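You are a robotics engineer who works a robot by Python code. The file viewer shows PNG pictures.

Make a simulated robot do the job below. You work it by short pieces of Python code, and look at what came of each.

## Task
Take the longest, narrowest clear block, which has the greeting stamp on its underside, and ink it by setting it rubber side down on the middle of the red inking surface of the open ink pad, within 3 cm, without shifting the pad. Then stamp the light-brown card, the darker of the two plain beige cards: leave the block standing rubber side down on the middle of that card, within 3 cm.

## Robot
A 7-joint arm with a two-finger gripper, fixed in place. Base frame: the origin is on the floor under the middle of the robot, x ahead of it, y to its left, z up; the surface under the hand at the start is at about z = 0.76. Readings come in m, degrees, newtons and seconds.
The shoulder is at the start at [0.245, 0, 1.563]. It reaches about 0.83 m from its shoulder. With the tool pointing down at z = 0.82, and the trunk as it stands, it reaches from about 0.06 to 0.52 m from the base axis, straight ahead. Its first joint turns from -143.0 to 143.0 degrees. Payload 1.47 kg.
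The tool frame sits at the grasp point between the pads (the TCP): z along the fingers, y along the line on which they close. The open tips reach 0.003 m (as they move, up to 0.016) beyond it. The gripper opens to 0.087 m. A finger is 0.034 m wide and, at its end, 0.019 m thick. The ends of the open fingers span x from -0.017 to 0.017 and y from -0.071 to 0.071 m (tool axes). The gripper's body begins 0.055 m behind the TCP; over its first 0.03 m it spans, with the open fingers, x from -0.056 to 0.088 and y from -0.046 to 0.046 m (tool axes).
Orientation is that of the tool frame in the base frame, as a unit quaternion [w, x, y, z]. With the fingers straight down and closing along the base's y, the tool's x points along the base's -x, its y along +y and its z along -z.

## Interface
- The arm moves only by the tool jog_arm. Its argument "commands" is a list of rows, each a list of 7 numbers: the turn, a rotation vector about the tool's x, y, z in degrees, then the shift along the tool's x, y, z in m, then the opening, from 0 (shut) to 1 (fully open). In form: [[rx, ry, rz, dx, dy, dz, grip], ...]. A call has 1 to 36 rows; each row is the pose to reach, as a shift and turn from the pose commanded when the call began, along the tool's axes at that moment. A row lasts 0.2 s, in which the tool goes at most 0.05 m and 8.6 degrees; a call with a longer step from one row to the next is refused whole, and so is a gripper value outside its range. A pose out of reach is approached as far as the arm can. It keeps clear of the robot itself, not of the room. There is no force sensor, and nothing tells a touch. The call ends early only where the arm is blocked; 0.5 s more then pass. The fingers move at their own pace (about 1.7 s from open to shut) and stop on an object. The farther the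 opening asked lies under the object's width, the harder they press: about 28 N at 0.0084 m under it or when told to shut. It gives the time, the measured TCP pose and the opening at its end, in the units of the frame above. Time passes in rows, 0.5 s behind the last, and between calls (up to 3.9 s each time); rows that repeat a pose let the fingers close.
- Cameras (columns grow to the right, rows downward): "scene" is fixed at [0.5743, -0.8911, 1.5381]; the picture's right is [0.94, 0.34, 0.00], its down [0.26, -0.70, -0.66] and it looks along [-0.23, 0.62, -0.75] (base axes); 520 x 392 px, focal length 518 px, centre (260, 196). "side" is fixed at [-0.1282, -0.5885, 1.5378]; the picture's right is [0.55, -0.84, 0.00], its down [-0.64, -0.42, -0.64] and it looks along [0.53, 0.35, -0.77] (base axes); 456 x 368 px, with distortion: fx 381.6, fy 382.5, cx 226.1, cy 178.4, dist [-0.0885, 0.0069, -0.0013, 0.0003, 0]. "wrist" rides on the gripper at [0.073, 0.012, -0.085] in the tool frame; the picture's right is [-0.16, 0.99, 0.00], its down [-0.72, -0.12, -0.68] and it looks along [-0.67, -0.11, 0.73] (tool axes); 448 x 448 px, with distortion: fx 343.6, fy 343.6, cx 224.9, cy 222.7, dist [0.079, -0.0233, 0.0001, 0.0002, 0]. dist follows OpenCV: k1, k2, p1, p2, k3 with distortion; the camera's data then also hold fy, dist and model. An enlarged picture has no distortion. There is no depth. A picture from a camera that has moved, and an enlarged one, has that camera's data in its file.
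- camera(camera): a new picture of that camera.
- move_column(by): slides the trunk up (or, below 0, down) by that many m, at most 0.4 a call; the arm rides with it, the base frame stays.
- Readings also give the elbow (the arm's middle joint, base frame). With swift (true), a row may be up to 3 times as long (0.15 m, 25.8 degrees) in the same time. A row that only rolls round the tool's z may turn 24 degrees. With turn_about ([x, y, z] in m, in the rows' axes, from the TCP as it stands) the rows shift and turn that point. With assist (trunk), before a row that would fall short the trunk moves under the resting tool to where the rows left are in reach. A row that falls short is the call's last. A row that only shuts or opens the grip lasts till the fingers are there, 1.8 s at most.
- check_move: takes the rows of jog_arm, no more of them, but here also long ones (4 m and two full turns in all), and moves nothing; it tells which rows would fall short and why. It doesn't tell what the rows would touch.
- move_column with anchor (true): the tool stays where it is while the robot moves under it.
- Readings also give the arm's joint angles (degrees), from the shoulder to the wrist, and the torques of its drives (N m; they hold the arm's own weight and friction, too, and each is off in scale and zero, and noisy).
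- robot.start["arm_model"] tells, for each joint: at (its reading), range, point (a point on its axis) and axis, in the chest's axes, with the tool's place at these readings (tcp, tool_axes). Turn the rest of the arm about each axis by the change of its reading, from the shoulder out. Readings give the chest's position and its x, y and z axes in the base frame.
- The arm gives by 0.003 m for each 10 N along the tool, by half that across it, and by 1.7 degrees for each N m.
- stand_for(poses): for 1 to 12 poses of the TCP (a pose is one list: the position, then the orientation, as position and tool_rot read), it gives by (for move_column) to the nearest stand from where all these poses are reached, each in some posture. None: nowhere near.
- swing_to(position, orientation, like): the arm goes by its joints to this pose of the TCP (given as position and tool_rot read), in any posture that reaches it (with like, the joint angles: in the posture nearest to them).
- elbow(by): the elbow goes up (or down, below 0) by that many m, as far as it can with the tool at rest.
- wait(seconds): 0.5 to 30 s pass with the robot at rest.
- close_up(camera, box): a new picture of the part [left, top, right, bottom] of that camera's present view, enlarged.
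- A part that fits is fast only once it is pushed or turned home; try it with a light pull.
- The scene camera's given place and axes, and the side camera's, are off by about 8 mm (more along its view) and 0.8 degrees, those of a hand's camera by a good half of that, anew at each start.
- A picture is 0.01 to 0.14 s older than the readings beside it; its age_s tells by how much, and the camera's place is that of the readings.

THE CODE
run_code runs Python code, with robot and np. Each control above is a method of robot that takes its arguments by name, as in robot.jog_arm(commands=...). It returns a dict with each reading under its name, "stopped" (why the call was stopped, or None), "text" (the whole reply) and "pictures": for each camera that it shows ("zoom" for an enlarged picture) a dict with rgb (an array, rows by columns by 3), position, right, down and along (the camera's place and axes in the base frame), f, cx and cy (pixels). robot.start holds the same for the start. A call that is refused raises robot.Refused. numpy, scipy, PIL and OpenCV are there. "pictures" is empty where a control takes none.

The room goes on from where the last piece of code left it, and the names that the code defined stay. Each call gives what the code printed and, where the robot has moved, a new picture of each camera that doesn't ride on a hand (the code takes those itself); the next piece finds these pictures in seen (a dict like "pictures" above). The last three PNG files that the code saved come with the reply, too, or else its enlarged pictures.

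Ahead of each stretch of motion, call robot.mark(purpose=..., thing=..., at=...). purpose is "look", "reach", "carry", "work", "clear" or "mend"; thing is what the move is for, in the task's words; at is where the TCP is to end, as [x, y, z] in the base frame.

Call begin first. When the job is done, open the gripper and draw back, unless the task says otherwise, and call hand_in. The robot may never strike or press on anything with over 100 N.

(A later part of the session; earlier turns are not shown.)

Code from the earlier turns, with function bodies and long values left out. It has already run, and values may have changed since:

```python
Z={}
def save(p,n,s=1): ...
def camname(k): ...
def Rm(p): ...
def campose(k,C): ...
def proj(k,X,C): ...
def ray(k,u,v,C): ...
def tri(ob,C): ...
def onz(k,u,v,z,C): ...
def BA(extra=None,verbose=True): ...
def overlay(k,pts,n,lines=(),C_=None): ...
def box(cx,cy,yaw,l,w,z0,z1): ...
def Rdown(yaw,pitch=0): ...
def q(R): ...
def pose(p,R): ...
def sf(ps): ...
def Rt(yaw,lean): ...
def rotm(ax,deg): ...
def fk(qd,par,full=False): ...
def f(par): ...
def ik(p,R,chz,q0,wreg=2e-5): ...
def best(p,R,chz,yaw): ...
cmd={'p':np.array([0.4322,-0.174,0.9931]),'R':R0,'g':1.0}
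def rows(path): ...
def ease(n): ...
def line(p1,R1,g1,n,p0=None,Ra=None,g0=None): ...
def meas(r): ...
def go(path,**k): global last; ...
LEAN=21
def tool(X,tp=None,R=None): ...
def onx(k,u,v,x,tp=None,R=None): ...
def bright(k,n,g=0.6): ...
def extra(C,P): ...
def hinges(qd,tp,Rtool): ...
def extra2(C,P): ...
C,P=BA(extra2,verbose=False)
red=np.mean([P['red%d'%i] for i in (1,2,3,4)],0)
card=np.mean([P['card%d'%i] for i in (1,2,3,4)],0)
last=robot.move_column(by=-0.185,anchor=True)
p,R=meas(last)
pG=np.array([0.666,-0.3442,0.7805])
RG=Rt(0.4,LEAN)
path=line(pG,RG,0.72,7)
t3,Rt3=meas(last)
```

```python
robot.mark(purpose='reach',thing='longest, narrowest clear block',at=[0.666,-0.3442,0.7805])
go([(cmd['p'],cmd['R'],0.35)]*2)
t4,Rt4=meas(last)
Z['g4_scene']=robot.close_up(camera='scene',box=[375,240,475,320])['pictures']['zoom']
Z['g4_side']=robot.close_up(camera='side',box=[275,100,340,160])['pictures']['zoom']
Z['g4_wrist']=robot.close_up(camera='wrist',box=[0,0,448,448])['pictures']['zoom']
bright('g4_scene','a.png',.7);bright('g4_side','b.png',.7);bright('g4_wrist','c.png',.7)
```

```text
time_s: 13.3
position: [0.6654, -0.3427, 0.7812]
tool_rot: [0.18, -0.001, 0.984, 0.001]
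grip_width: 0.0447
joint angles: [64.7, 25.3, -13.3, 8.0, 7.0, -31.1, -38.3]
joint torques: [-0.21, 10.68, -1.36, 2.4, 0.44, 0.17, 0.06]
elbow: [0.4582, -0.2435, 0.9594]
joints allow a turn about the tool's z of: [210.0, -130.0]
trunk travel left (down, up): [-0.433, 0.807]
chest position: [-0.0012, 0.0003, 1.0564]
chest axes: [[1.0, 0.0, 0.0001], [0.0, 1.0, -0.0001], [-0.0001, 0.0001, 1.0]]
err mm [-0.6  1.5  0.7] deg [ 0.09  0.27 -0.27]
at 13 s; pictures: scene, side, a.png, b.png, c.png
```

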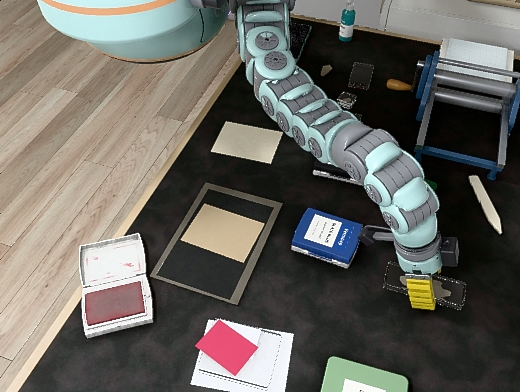

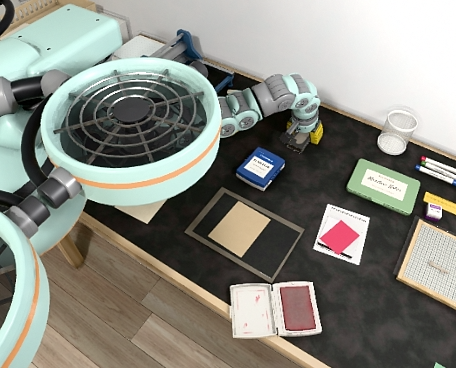

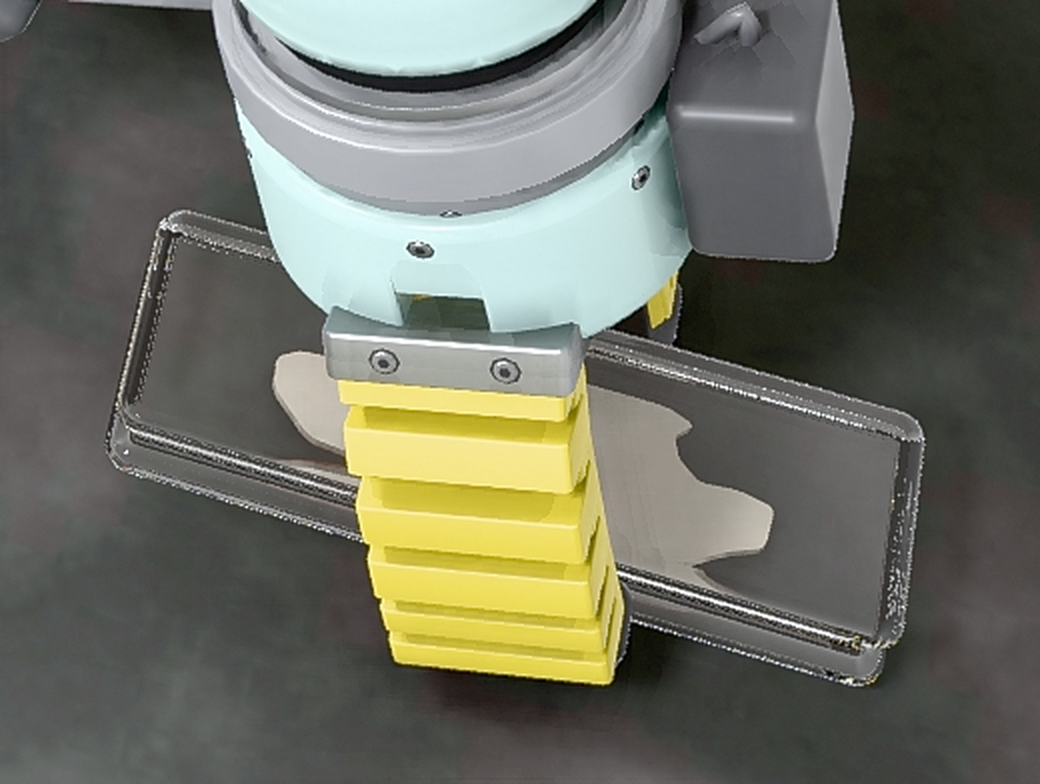

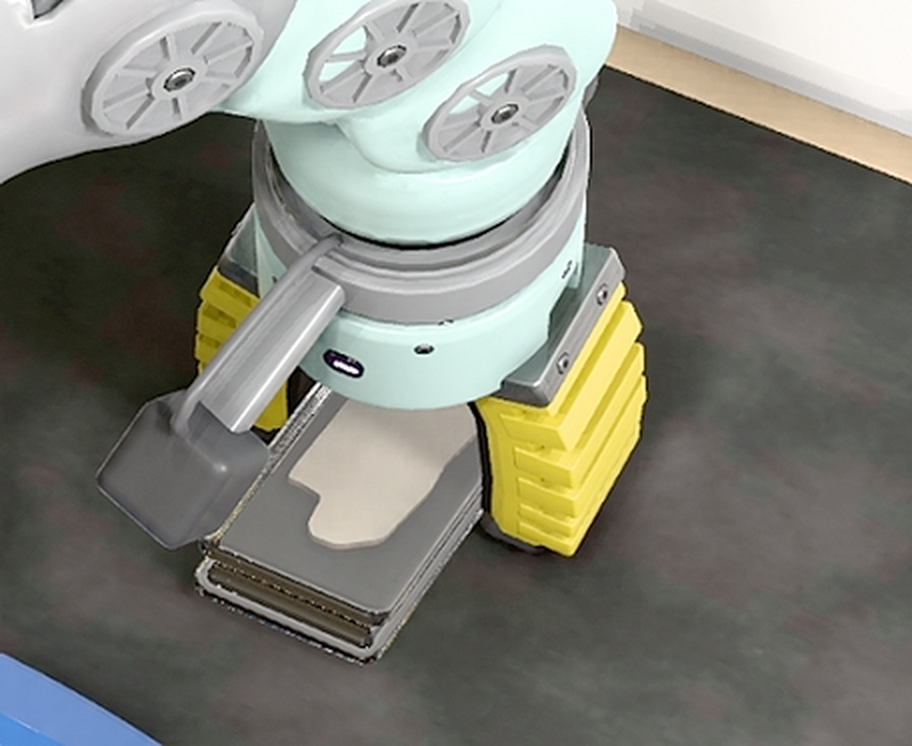

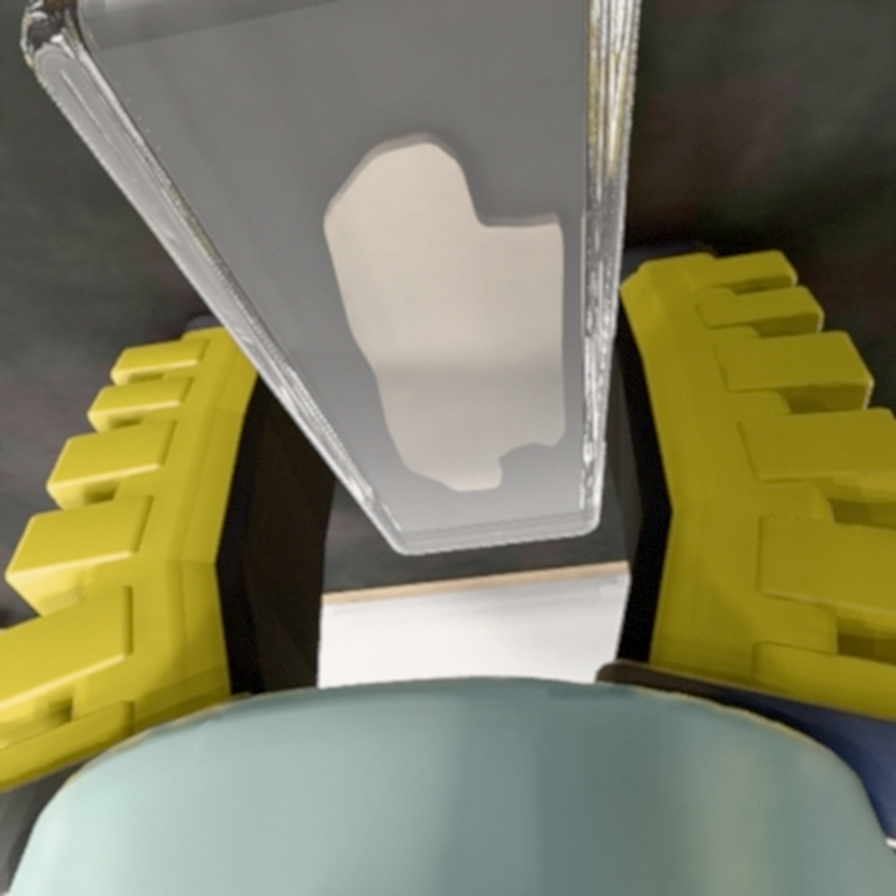

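```python
robot.mark(purpose='carry',thing='longest, narrowest clear block',at=[float(red[0]),float(red[1]),0.798])
go(line(cmd['p']+[0,0,0.05],cmd['R'],0.35,5))
t5,Rt5=meas(last)
Z['g5_scene']=robot.close_up(camera='scene',box=[375,220,485,310])['pictures']['zoom']
Z['g5_side']=robot.close_up(camera='side',box=[278,90,343,150])['pictures']['zoom']
Z['g5_wrist']=robot.close_up(camera='wrist',box=[0,0,448,448])['pictures']['zoom']
B0=box(0.6648,-0.3440,np.radians(0.6),0.1315,0.048,0.7615,0.7755)
def held(tp,R): return [[tp+R.apply(tool(X,t4,Rt4)) for X in l] for l in B0]
overlay('g5_scene',[],'a.png',held(t5,Rt5));overlay('g5_side',[],'b.png',held(t5,Rt5));bright('g5_wrist','c.png',.7)
yp=-135
def arc(p0,p1,y0,y1,n,zb=0.0):
    c=np.array([0.245,0]);a0=np.arctan2(*(p0[:2]-c)[::-1]);a1=np.arctan2(*(p1[:2]-c)[::-1]);r0=np.linalg.norm(p0[:2]-c);r1=np.linalg.norm(p1[:2]-c)
    v=np.minimum(1,np.minimum(np.arange(1,n+1),np.arange(n,0,-1))/4.5);S=np.cumsum(v)/v.sum()
    out=[]
    for s in S:
        a=a0+s*(a1-a0);r=r0+s*(r1-r0)
        out.append((np.array([c[0]+r*np.cos(a),r*np.sin(a),p0[2]+s*(p1[2]-p0[2])+zb*np.sin(np.pi*s)]),Rt(y0+s*(y1-y0),LEAN),cmd['g']))
    return out
for yp in (-132,-135,-138):
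    path=arc(cmd['p'],np.array([*red[:2],0.825]),0.4,yp,22)
    path2=path+line([*red[:2],0.794],Rt(yp,LEAN),0.35,4,p0=path[-1][0],Ra=path[-1][1])
    print(yp,robot.check_move(commands=rows(path2))['text'])
    x=np.array(last['joint angles'])
    for p,R,g in path2[::3]+path2[-1:]:
        x,e,pts=ik(p,R,1.0564,x);print('  ',p.round(3),x.round(0),round(e*1000,1),pts[:10,2].min().round(3))
```

```text
time_s: 14.7
position: [0.666, -0.3429, 0.832]
tool_rot: [0.18, 0.0, 0.984, 0.001]
grip_width: 0.0446
joint angles: [64.3, 27.2, -13.0, 8.7, 9.7, -33.6, -36.0]
joint torques: [-0.63, 13.22, -0.82, 5.7, 0.52, 0.54, 0.02]
elbow: [0.4618, -0.2498, 0.9933]
joints allow a turn about the tool's z of: [210.0, -130.0]
trunk travel left (down, up): [-0.433, 0.807]
chest position: [-0.0014, 0.0005, 1.0564]
chest axes: [[1.0, 0.0, -0.0002], [0.0, 1.0, 0.0001], [0.0002, -0.0001, 1.0]]
err mm [0.  1.3 1.5] deg [ 0.11  0.27 -0.38]
-132 every row is in reach
   [ 0.662 -0.349  0.83 ] [ 65.  27. -13.   9.   9. -34. -36.] 0.0 0.967
   [ 0.624 -0.393  0.83 ] [ 68.  26. -12.  11.   5. -34. -28.] 0.0 0.955
   [ 0.558 -0.45   0.829] [ 73.  25. -11.  12.   0. -35. -16.] 0.0 0.945
   [ 0.484 -0.496  0.828] [ 76.  24.  -8.  13.  -4. -35.  -4.] 0.0 0.94
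   [ 0.402 -0.53   0.827] [ 80.  25.  -6.  13.  -7. -35.   8.] 0.0 0.941
   [ 0.316 -0.551  0.826] [ 83.  25.  -3.  12. -10. -35.  20.] 0.0 0.948
   [ 0.231 -0.558  0.825] [ 87.  27.  -0.   9. -13. -33.  33.] 0.0 0.963
   [ 0.191 -0.557  0.825] [ 89.  28.   0.   7. -14. -32.  39.] 0.0 0.974
   [ 0.191 -0.557  0.799] [ 89.  27.   0.   7. -14. -31.  40.] 0.0 0.964
   [ 0.191 -0.557  0.794] [ 89.  27.   0.   7. -14. -31.  40.] 0.0 0.963
-135 every row is in reach
   [ 0.662 -0.349  0.83 ] [ 65.  27. -13.   9.   9. -34. -36.] 0.0 0.967
   [ 0.624 -0.393  0.83 ] [ 68.  26. -12.  11.   5. -34. -27.] 0.0 0.955
   [ 0.558 -0.45   0.829] [ 73.  25. -11.  13.  -0. -35. -15.] 0.0 0.944
   [ 0.484 -0.496  0.828] [ 76.  24.  -8.  13.  -5. -35.  -3.] 0.0 0.939
   [ 0.402 -0.53   0.827] [ 79.  25.  -6.  13.  -8. -35.  10.] 0.0 0.941
   [ 0.316 -0.551  0.826] [ 82.  25.  -3.  11. -11. -34.  23.] 0.0 0.95
   [ 0.231 -0.558  0.825] [ 87.  27.  -1.   8. -14. -33.  36.] 0.0 0.967
   [ 0.191 -0.557  0.825] [ 89.  29.   0.   6. -15. -32.  43.] 0.0 0.98
   [ 0.191 -0.557  0.799] [ 89.  28.   0.   6. -15. -30.  44.] 0.0 0.971
   [ 0.191 -0.557  0.794] [ 89.  28.   0.   6. -15. -30.  44.] 0.0 0.97
-138 every row is in reach
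   [ 0.662 -0.349  0.83 ] [ 65.  27. -13.   9.   9. -34. -36.] 0.0 0.967
   [ 0.624 -0.393  0.83 ] [ 68.  26. -12.  11.   5. -34. -27.] 0.0 0.954
   [ 0.558 -0.45   0.829] [ 72.  25. -11.  13.  -1. -35. -14.] 0.0 0.943
   [ 0.484 -0.496  0.828] [ 76.  24.  -8.  13.  -5. -35.  -2.] 0.0 0.939
   [ 0.402 -0.53   0.827] [ 79.  25.  -6.  13.  -9. -35.  11.] 0.0 0.942
   [ 0.316 -0.551  0.826] [ 82.  26.  -3.  11. -12. -34.  25.] 0.0 0.952
   [ 0.231 -0.558  0.825] [ 86.  28.  -0.   8. -14. -33.  39.] 0.0 0.972
   [ 0.191 -0.557  0.825] [ 88.  30.   0.   5. -16. -31.  46.] 0.0 0.989
   [ 0.191 -0.557  0.799] [ 89.  29.  -1.   4. -16. -30.  48.] 0.0 0.981
   [ 0.191 -0.557  0.794] [ 90.  29.  -1.   4. -16. -29.  48.] 0.0 0.98
at 15 s; pictures: scene, side, a.png, b.png, c.png
```

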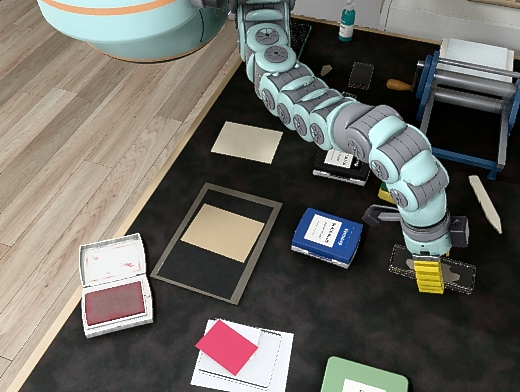

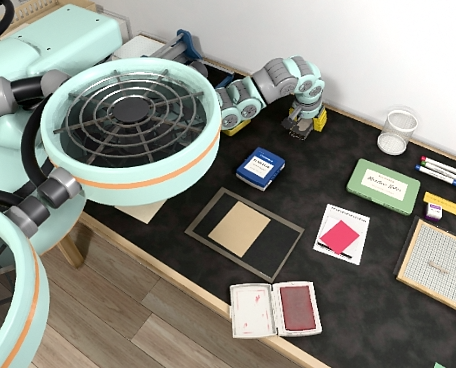

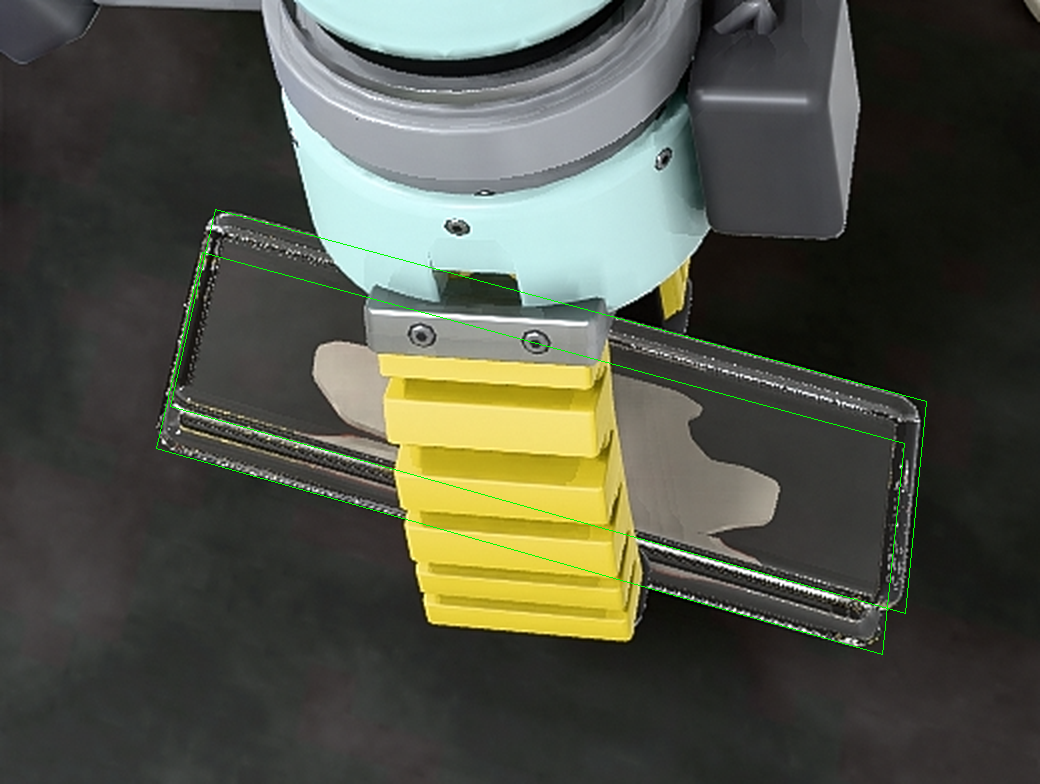

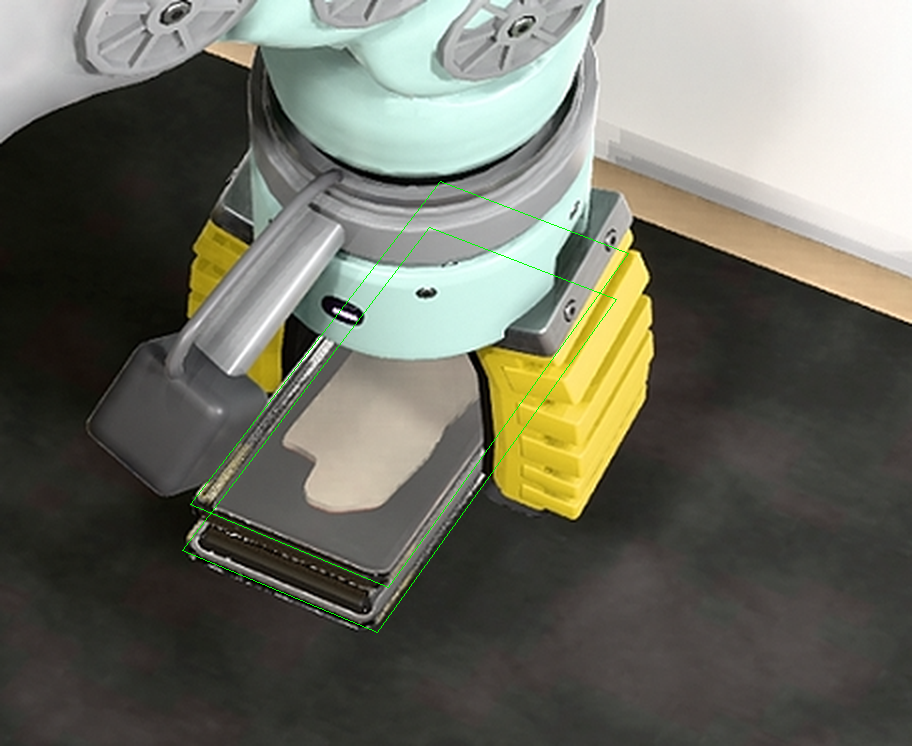

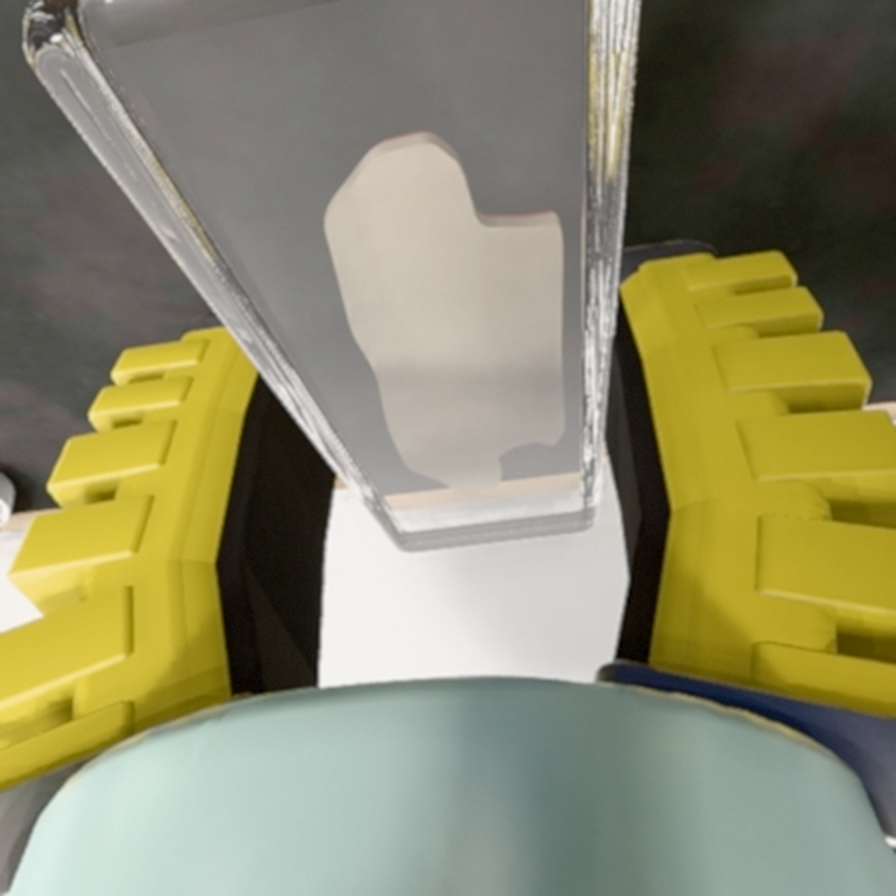

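```python
yp=-137
robot.mark(purpose='carry',thing='longest, narrowest clear block, to the red inking surface of the open ink pad',at=[float(red[0]),float(red[1]),0.798])
path=arc(cmd['p'],np.array([*red[:2],0.818]),0.4,yp,22,zb=0.008)
c=robot.check_move(commands=rows(path))['text'];print(c);assert 'every row' in c
go(path)
t6,Rt6=meas(last)
Z['g6_scene']=robot.close_up(camera='scene',box=[30,215,200,345])['pictures']['zoom']
Z['g6_side']=robot.close_up(camera='side',box=[245,250,355,350])['pictures']['zoom']
Z['g6_wrist']=robot.close_up(camera='wrist',box=[0,0,448,448])['pictures']['zoom']
RL=[[P['red%d'%i] for i in (1,2,3,4,1)]]
overlay('g6_scene',[red],'a.png',held(t6,Rt6)+RL);overlay('g6_side',[red],'b.png',held(t6,Rt6)+RL);overlay('g6_wrist',[red],'c.png',RL)
```

```text
every row is in reach
time_s: 19.4
position: [0.19, -0.554, 0.8182]
tool_rot: [0.066, 0.915, 0.36, -0.168]
grip_width: 0.0446
joint angles: [81.4, 28.7, 5.2, 5.4, -14.1, -30.9, 42.9]
joint torques: [-0.54, 14.82, -0.12, 5.25, -0.63, 0.59, 0.06]
elbow: [0.258, -0.343, 0.9982]
joints allow a turn about the tool's z of: [130.0, -220.0]
trunk travel left (down, up): [-0.433, 0.807]
chest position: [0.0007, 0.0002, 1.0583]
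chest axes: [[1.0, 0.0, -0.0001], [0.0, 1.0, 0.0002], [0.0001, -0.0002, 1.0]]
err mm [-1.4  2.7  0.2] deg [ 0.14 -0.14 -0.05]
at 19 s; pictures: scene, side, a.png, b.png, c.png
```

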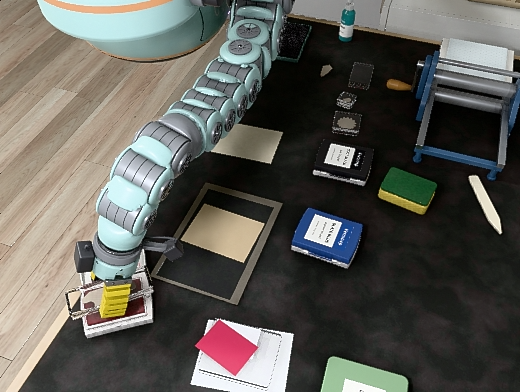

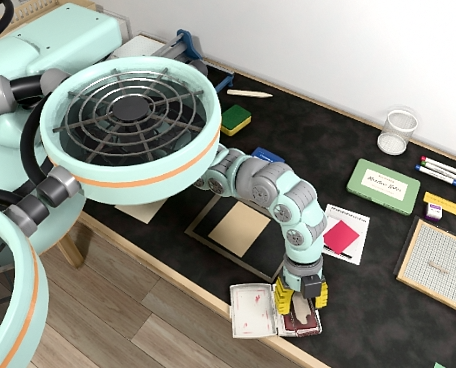

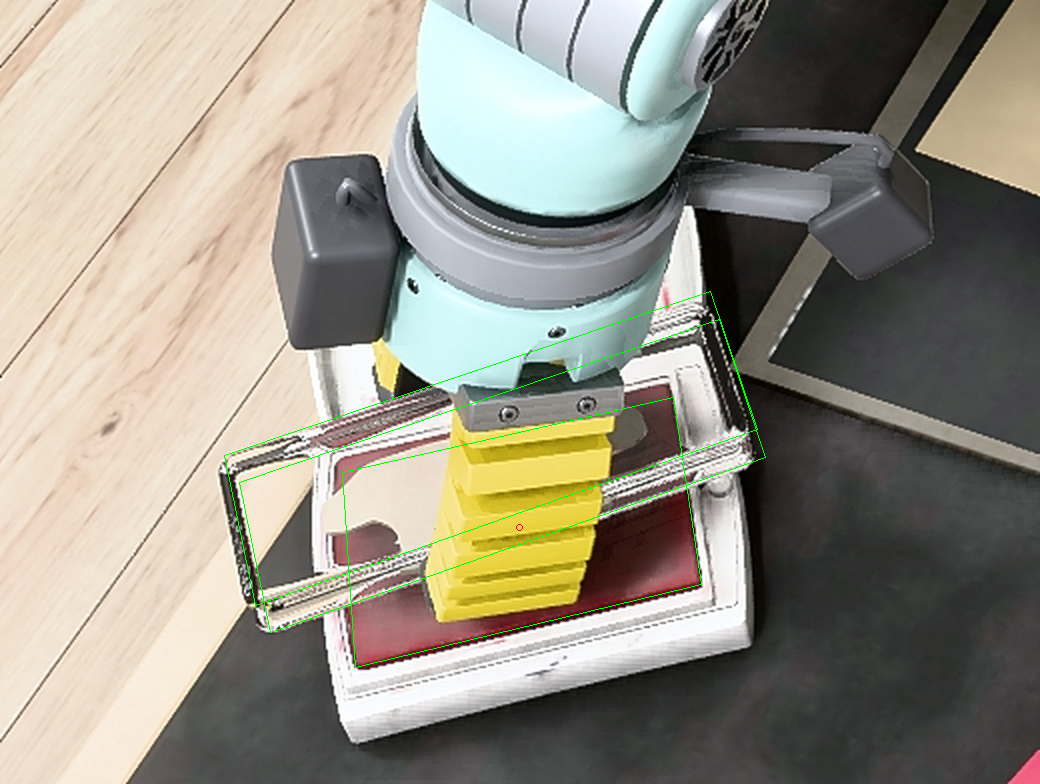

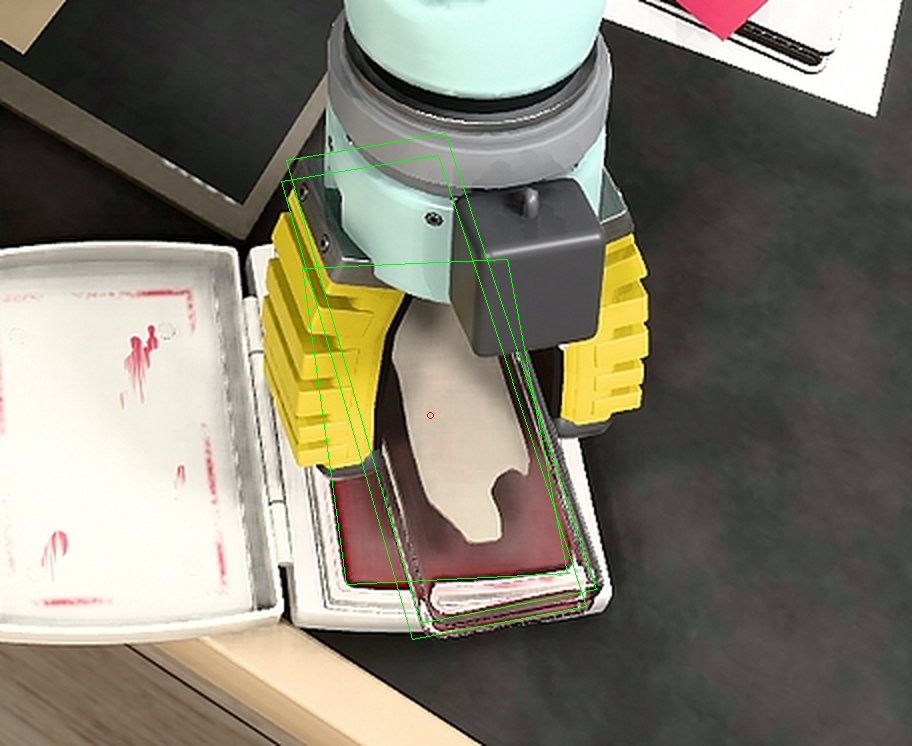

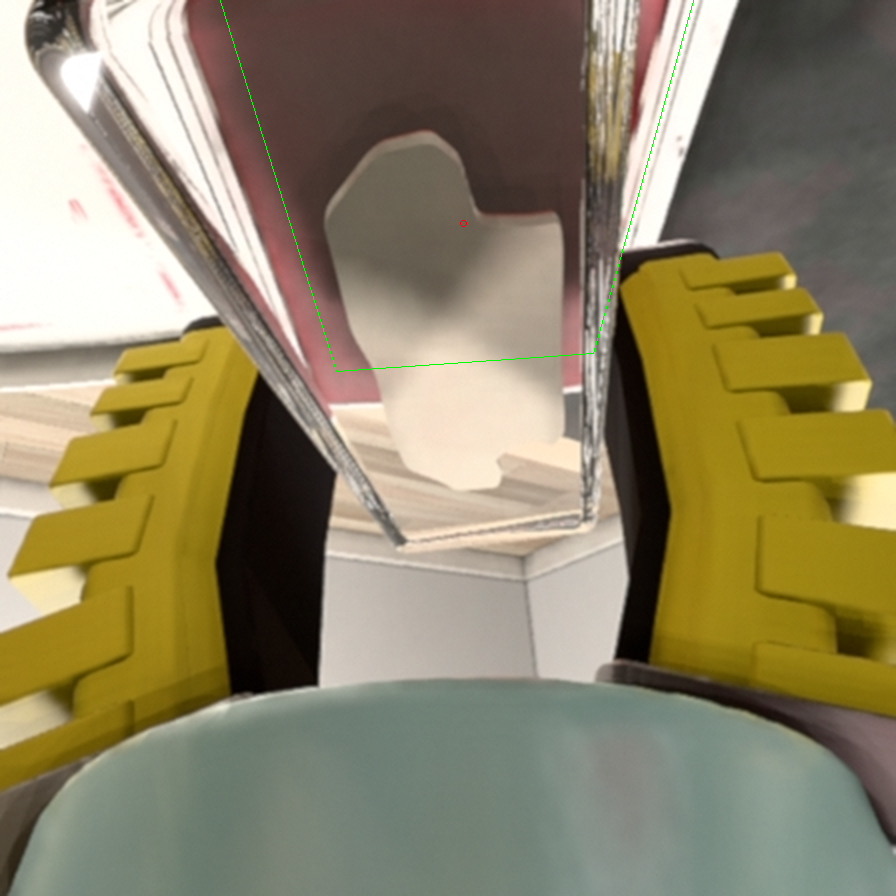

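```python
robot.mark(purpose='work',thing='ink the block on the red inking surface of the open ink pad',at=[float(red[0]),float(red[1]),0.7963])
go(line([cmd['p'][0],cmd['p'][1],0.7963],cmd['R'],0.35,6))
t7,Rt7=meas(last)
Z['g7_scene']=robot.close_up(camera='scene',box=[50,240,180,345])['pictures']['zoom']
Z['g7_side']=robot.close_up(camera='side',box=[255,270,340,345])['pictures']['zoom']
Z['g7_wrist']=robot.close_up(camera='wrist',box=[0,0,448,448])['pictures']['zoom']
overlay('g7_scene',[red],'a.png',RL);overlay('g7_side',[red],'b.png',RL);overlay('g7_wrist',[red],'c.png')
```

```text
time_s: 20.9
position: [0.192, -0.5542, 0.799]
tool_rot: [0.068, 0.915, 0.36, -0.168]
grip_width: 0.0449
joint angles: [81.0, 27.9, 5.4, 5.4, -13.4, -30.1, 43.4]
joint torques: [-0.56, 6.74, -0.95, -0.3, -0.16, 0.49, 0.06]
elbow: [0.2601, -0.3391, 0.9852]
joints allow a turn about the tool's z of: [120.0, -220.0]
trunk travel left (down, up): [-0.433, 0.807]
chest position: [0.0009, -0.0001, 1.0585]
chest axes: [[1.0, 0.0, 0.0001], [0.0, 1.0, -0.0001], [-0.0001, 0.0001, 1.0]]
err mm [0.6 2.5 2.7] deg [-0.07 -0.22 -0.01]
at 21 s; pictures: scene, side, a.png, b.png, c.png
```

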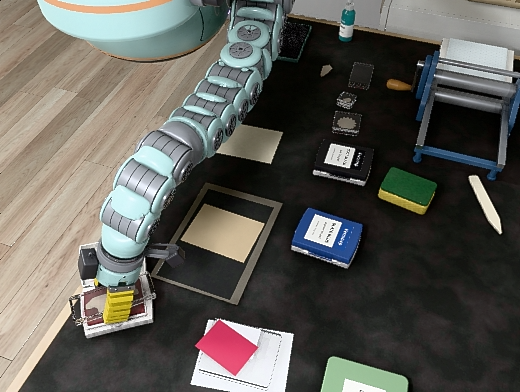

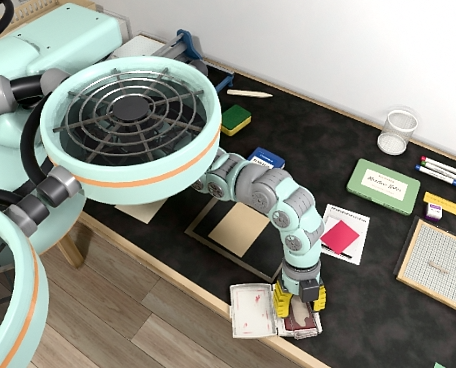

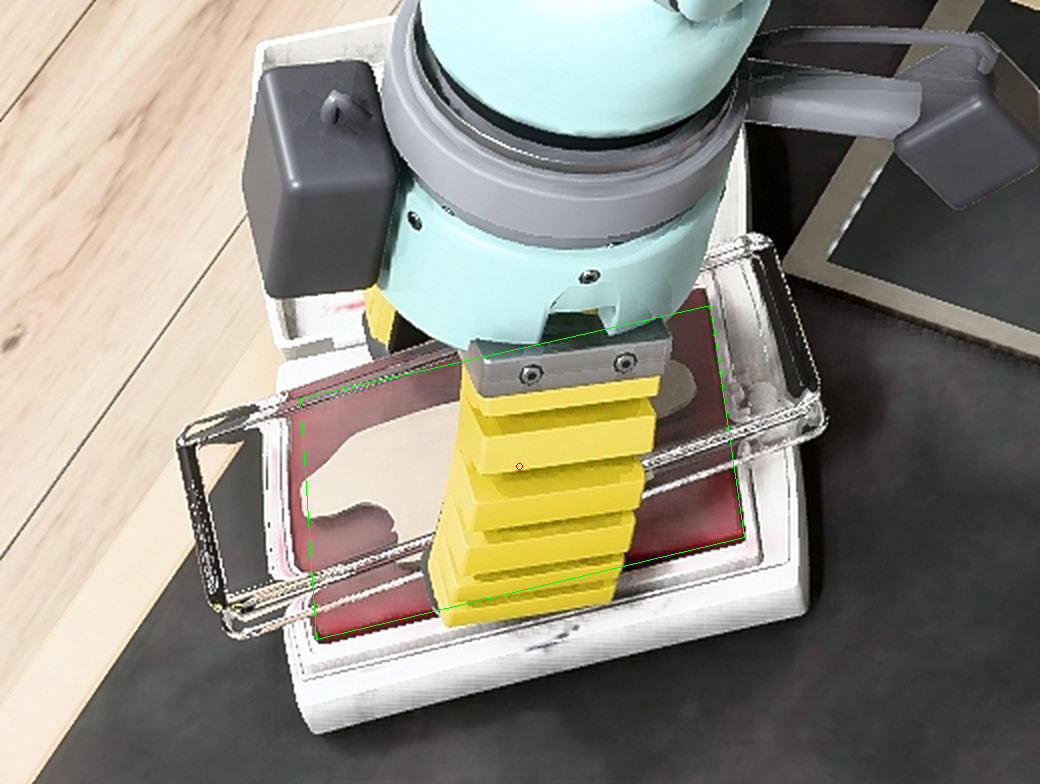

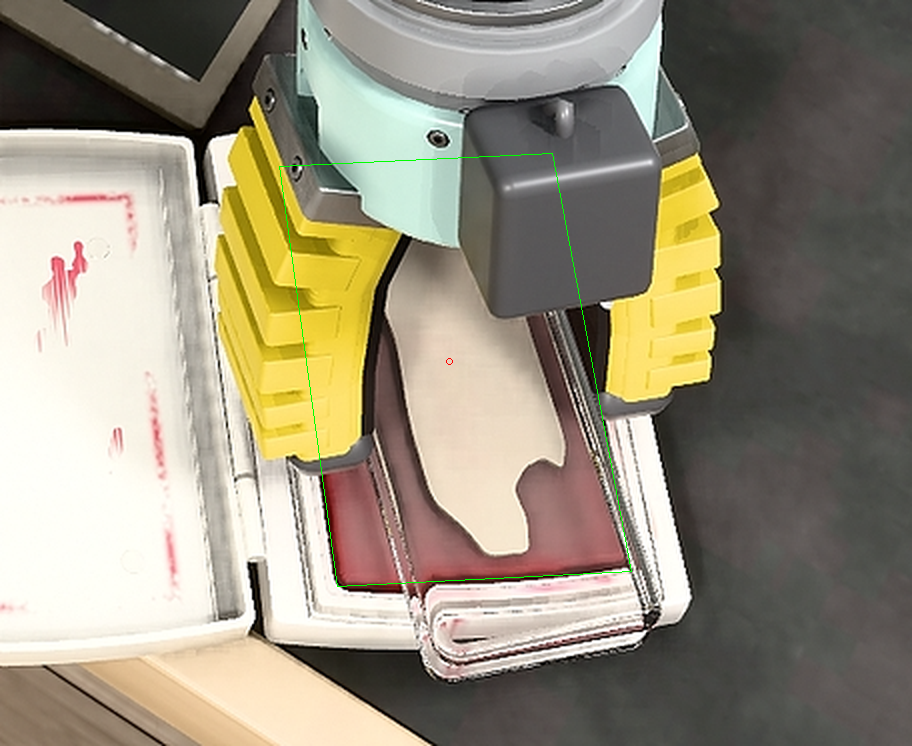

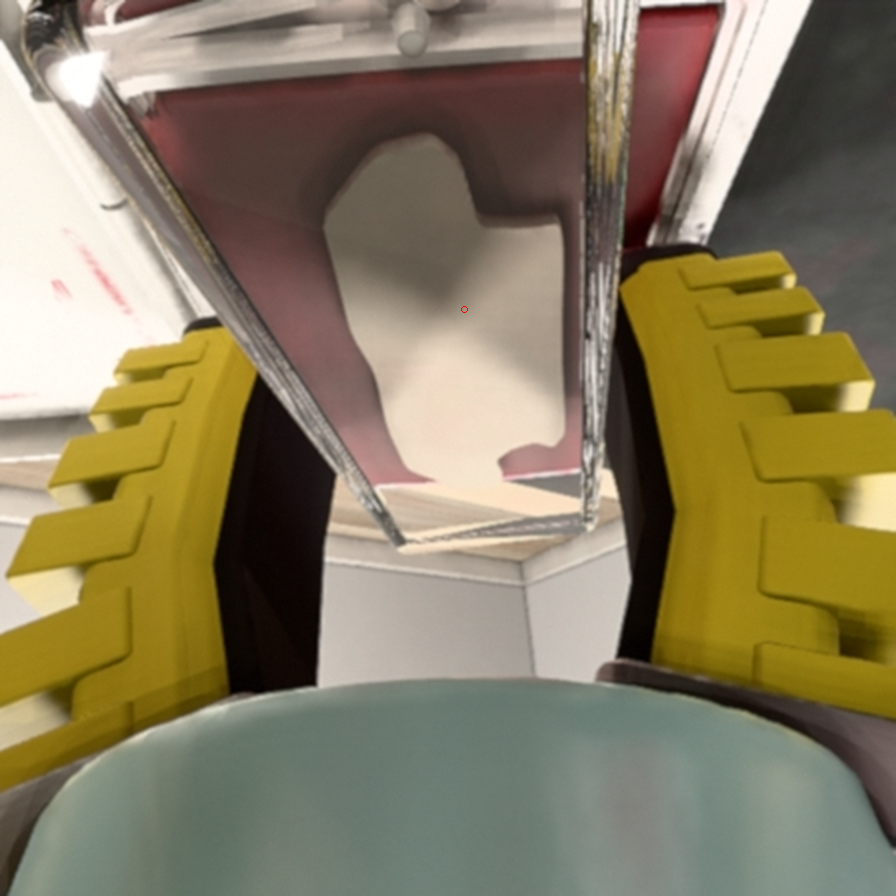

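```python
pp=np.array([cmd['p'][0],cmd['p'][1],0.799])
robot.mark(purpose='work',thing='set the block down on the red inking surface of the open ink pad',at=[float(a) for a in pp])
go([(pp,cmd['R'],0.35),(pp,cmd['R'],0.62),(pp,cmd['R'],0.62)])
t8,Rt8=meas(last)
Z['g8_scene']=robot.close_up(camera='scene',box=[50,240,180,345])['pictures']['zoom']
Z['g8_side']=robot.close_up(camera='side',box=[255,270,340,345])['pictures']['zoom']
Z['g8_wrist']=robot.close_up(camera='wrist',box=[0,0,448,448])['pictures']['zoom']
overlay('g8_scene',[red],'a.png',RL);overlay('g8_side',[red],'b.png',RL);overlay('g8_wrist',[red],'c.png')
```

```text
time_s: 22.4
position: [0.1906, -0.5532, 0.7995]
tool_rot: [0.068, 0.915, 0.361, -0.169]
grip_width: 0.0559
joint angles: [81.1, 28.1, 5.5, 5.1, -13.5, -29.9, 43.4]
joint torques: [-0.05, 13.38, 0.24, 3.63, -0.5, 0.23, 0.03]
elbow: [0.2569, -0.3386, 0.9866]
joints allow a turn about the tool's z of: [120.0, -220.0]
trunk travel left (down, up): [-0.433, 0.807]
chest position: [0.0008, 0.0, 1.0583]
chest axes: [[1.0, 0.0, 0.0], [0.0, 1.0, 0.0], [0.0, 0.0, 1.0]]
err mm [-0.8  3.5  0.5] deg [-0.09 -0.11  0.09]
at 22 s; pictures: scene, side, a.png, b.png, c.png
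```

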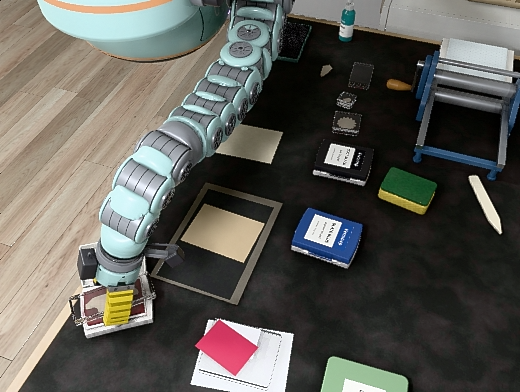

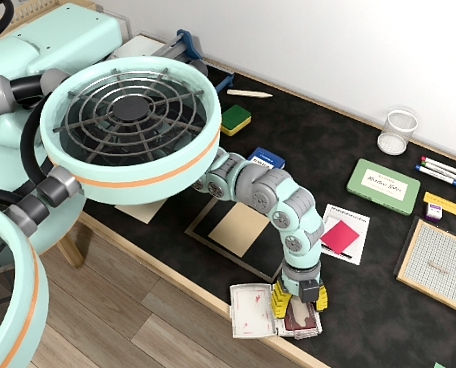

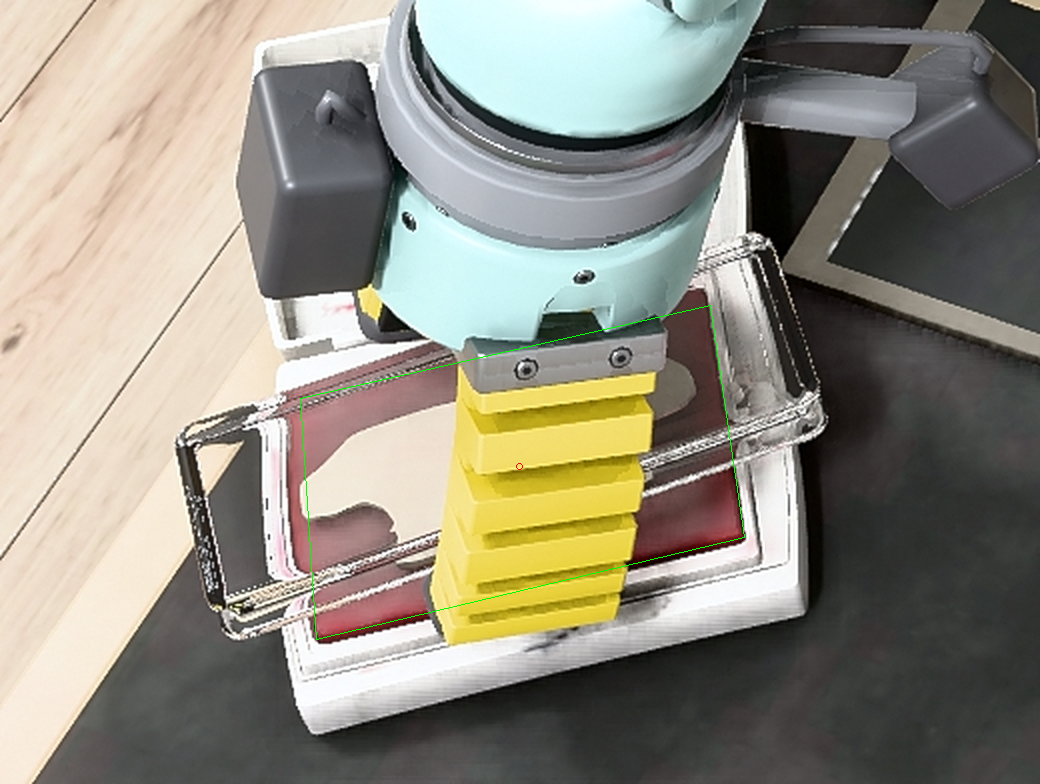

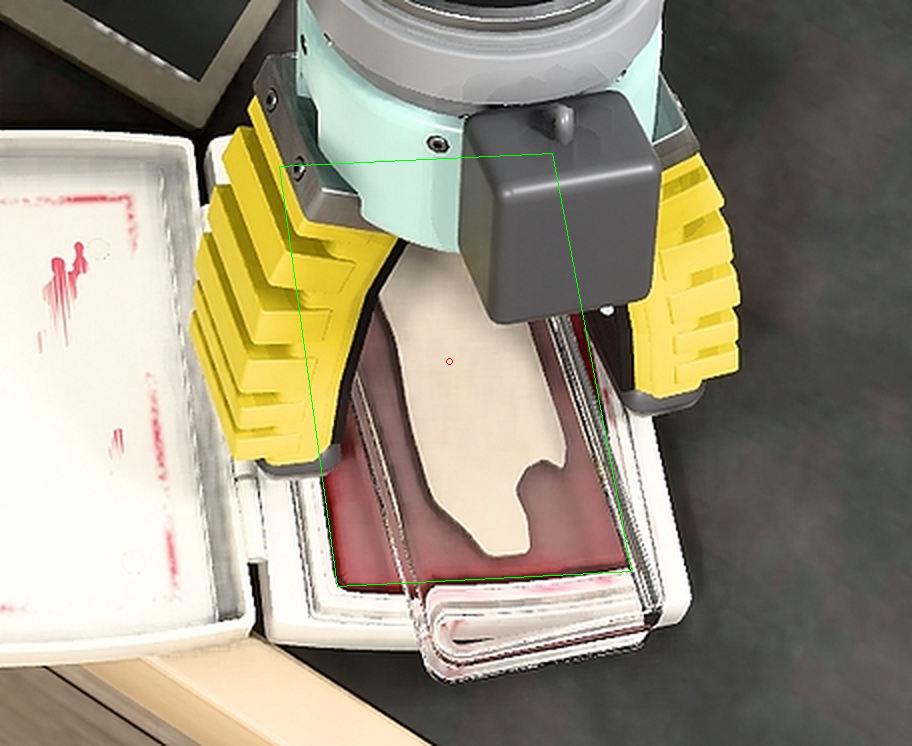

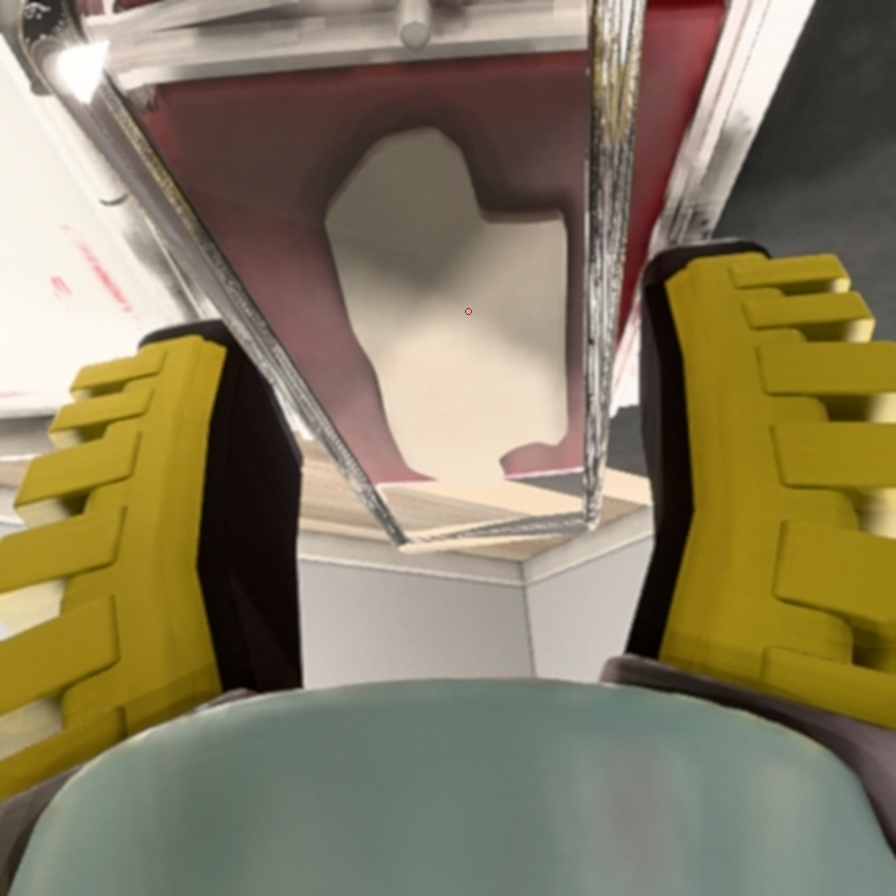

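```python
d=P['card2']-P['card1']+P['card3']-P['card4'];cy_=np.degrees(np.arctan2(d[1],d[0]));print(card,cy_)
x0=np.array(last['joint angles'])
for up in (0.12,0.16,0.2,0.24):
  for yc in (cy_-180,cy_):
    ch=1.0583+up;x=x0.copy();p0=np.array([*red[:2],0.82+up]);p1=np.array([*card[:2],0.81]);worst=0;log=[]
    for s in list(np.linspace(0,1,9)):
        x,e,pts=ik(p0+s*(p1-p0),Rt(yp+s*(yc-yp),LEAN),ch,x);worst=max(worst,e)
    a=x.round(0)
    x,e,pts=ik(np.array([*card[:2],0.785]),Rt(yc,LEAN),ch,x)
    print(up,round(yc),'worst',round(worst*1000,1),a,x.round(0),round(e*1000,1),pts[:10,2].min().round(3))
print('mid with anchor')
for fr in (0.3,0.4,0.5,0.6):
    p=np.array([*(red[:2]+fr*(card[:2]-red[:2])),0.83]);yy=yp+fr*(cy_-180-yp)
    x=x0.copy();o=[]
    for up in (0,0.1,0.16,0.2):
        x,e,pts=ik(p,Rt(yy,LEAN),1.0583+up,x);o.append('%.1f %s'%(e*1000,x.round(0).astype(int).tolist()))
    print(fr,o)
```

```text
[ 0.29674865 -0.35152156  0.76335397] -3.121893017430097
0.12 -183 worst 22.6 [ 23.  10.  36.  13.  39. -39. 118.] [ 29.   7.  36.  17.  49. -39. 127.] 4.0 0.984
0.12 -3 worst 0.0 [ 84.   8.  21.  25.  68. -38. -61.] [ 82.   8.  20.  24.  64. -37. -65.] 0.0 0.938
0.16 -183 worst 0.0 [ 27.   7.  36.  16.  49. -38. 127.] [ 24.   7.  34.  14.  45. -36. 126.] 0.0 1.01
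0.16 -3 worst 0.0 [ 85.   7.  16.  24.  56. -37. -68.] [ 83.   7.  15.  23.  52. -36. -72.] 0.0 0.959
0.2 -183 worst 0.0 [ 26.   7.  32.  14.  40. -36. 125.] [ 26.   8.  29.  13.  33. -34. 123.] 0.0 1.023
0.2 -3 worst 0.0 [ 87.   7.  11.  23.  44. -36. -76.] [ 86.   7.  10.  21.  41. -34. -80.] 0.0 0.98
0.24 -183 worst 0.0 [ 37.   9.  22.  14.  20. -34. 121.] [ 38.  10.  19.  11.  14. -31. 120.] 0.0 1.037
0.24 -3 worst 0.0 [ 85.   7.  10.  20.  39. -33. -82.] [ 84.   7.   9.  17.  37. -31. -86.] 0.0 1.008
mid with anchor
0.3 ['0.0 [44, 27, 27, 8, -9, -35, 51]', '0.0 [47, 22, 25, 7, 0, -30, 58]', '0.0 [56, 21, 18, 5, -3, -27, 63]', '0.0 [68, 22, 10, 3, -11, -24, 68]']
0.4 ['0.0 [34, 27, 32, 7, -10, -34, 55]', '0.0 [36, 22, 31, 5, 2, -30, 63]', '0.0 [43, 20, 25, 5, 2, -27, 68]', '0.0 [53, 20, 18, 4, -3, -25, 72]']
0.5 ['0.0 [28, 25, 36, 9, -5, -37, 61]', '0.0 [30, 19, 34, 8, 11, -33, 71]', '0.0 [36, 18, 29, 7, 10, -30, 75]', '0.0 [44, 18, 23, 6, 5, -27, 78]']
0.6 ['6.1 [26, 24, 36, 10, -3, -39, 67]', '0.0 [29, 15, 36, 11, 23, -36, 82]', '0.0 [33, 14, 31, 10, 20, -33, 85]', '0.0 [39, 15, 25, 9, 13, -30, 86]']
at 22 s; pictures: none, as the robot has not moved
```

```python
yc=cy_-180; fr=0.33
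pM=np.array([*(red[:2]+fr*(card[:2]-red[:2])),0.835]);yM=yp+fr*(yc-yp)
p0=cmd['p'].copy()
zs=[0.003,0.010,0.019,0.027,0.033,0.036,0.036,0.036,0.036]
ss=[0,0,0,0.06,0.22,0.46,0.72,0.92,1.0]
path=[(p0,cmd['R'],0.35)]*3+[(np.array([*(p0[:2]+s*(pM[:2]-p0[:2])),p0[2]+z]),Rt(yp+s*(yM-yp),LEAN),0.35) for z,s in zip(zs,ss)]
c=robot.check_move(commands=rows(path))['text'];print(c);assert 'every row' in c
robot.mark(purpose='carry',thing='inked clear block, to the light-brown card',at=[float(card[0]),float(card[1]),0.786])
go(path)
t9,Rt9=meas(last)
Z['g9_scene']=robot.close_up(camera='scene',box=[50,200,240,345])['pictures']['zoom']
Z['g9_wrist']=robot.close_up(camera='wrist',box=[0,0,448,448])['pictures']['zoom']
overlay('g9_scene',[red],'a.png',RL+held(t9,Rt9));overlay('g9_wrist',[],'c.png')
```

```text
every row is in reach
time_s: 26.6
position: [0.2249, -0.4867, 0.8337]
tool_rot: [0.045, 0.955, 0.236, -0.176]
grip_width: 0.0442
joint angles: [53.9, 23.4, 22.0, 13.8, -4.5, -39.6, 55.0]
joint torques: [0.17, 11.23, 2.32, 4.51, -0.61, 0.44, 0.01]
elbow: [0.2972, -0.3043, 0.9714]
joints allow a turn about the tool's z of: [120.0, -220.0]
trunk travel left (down, up): [-0.433, 0.807]
chest position: [0.0007, 0.0001, 1.0583]
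chest axes: [[1.0, 0.0, -0.0001], [0.0, 1.0, 0.0001], [0.0001, -0.0001, 1.0]]
err mm [-1.3  2.3 -1.3] deg [-0.11 -0.14  0.01]
at 27 s; pictures: scene, side, a.png, c.png
```

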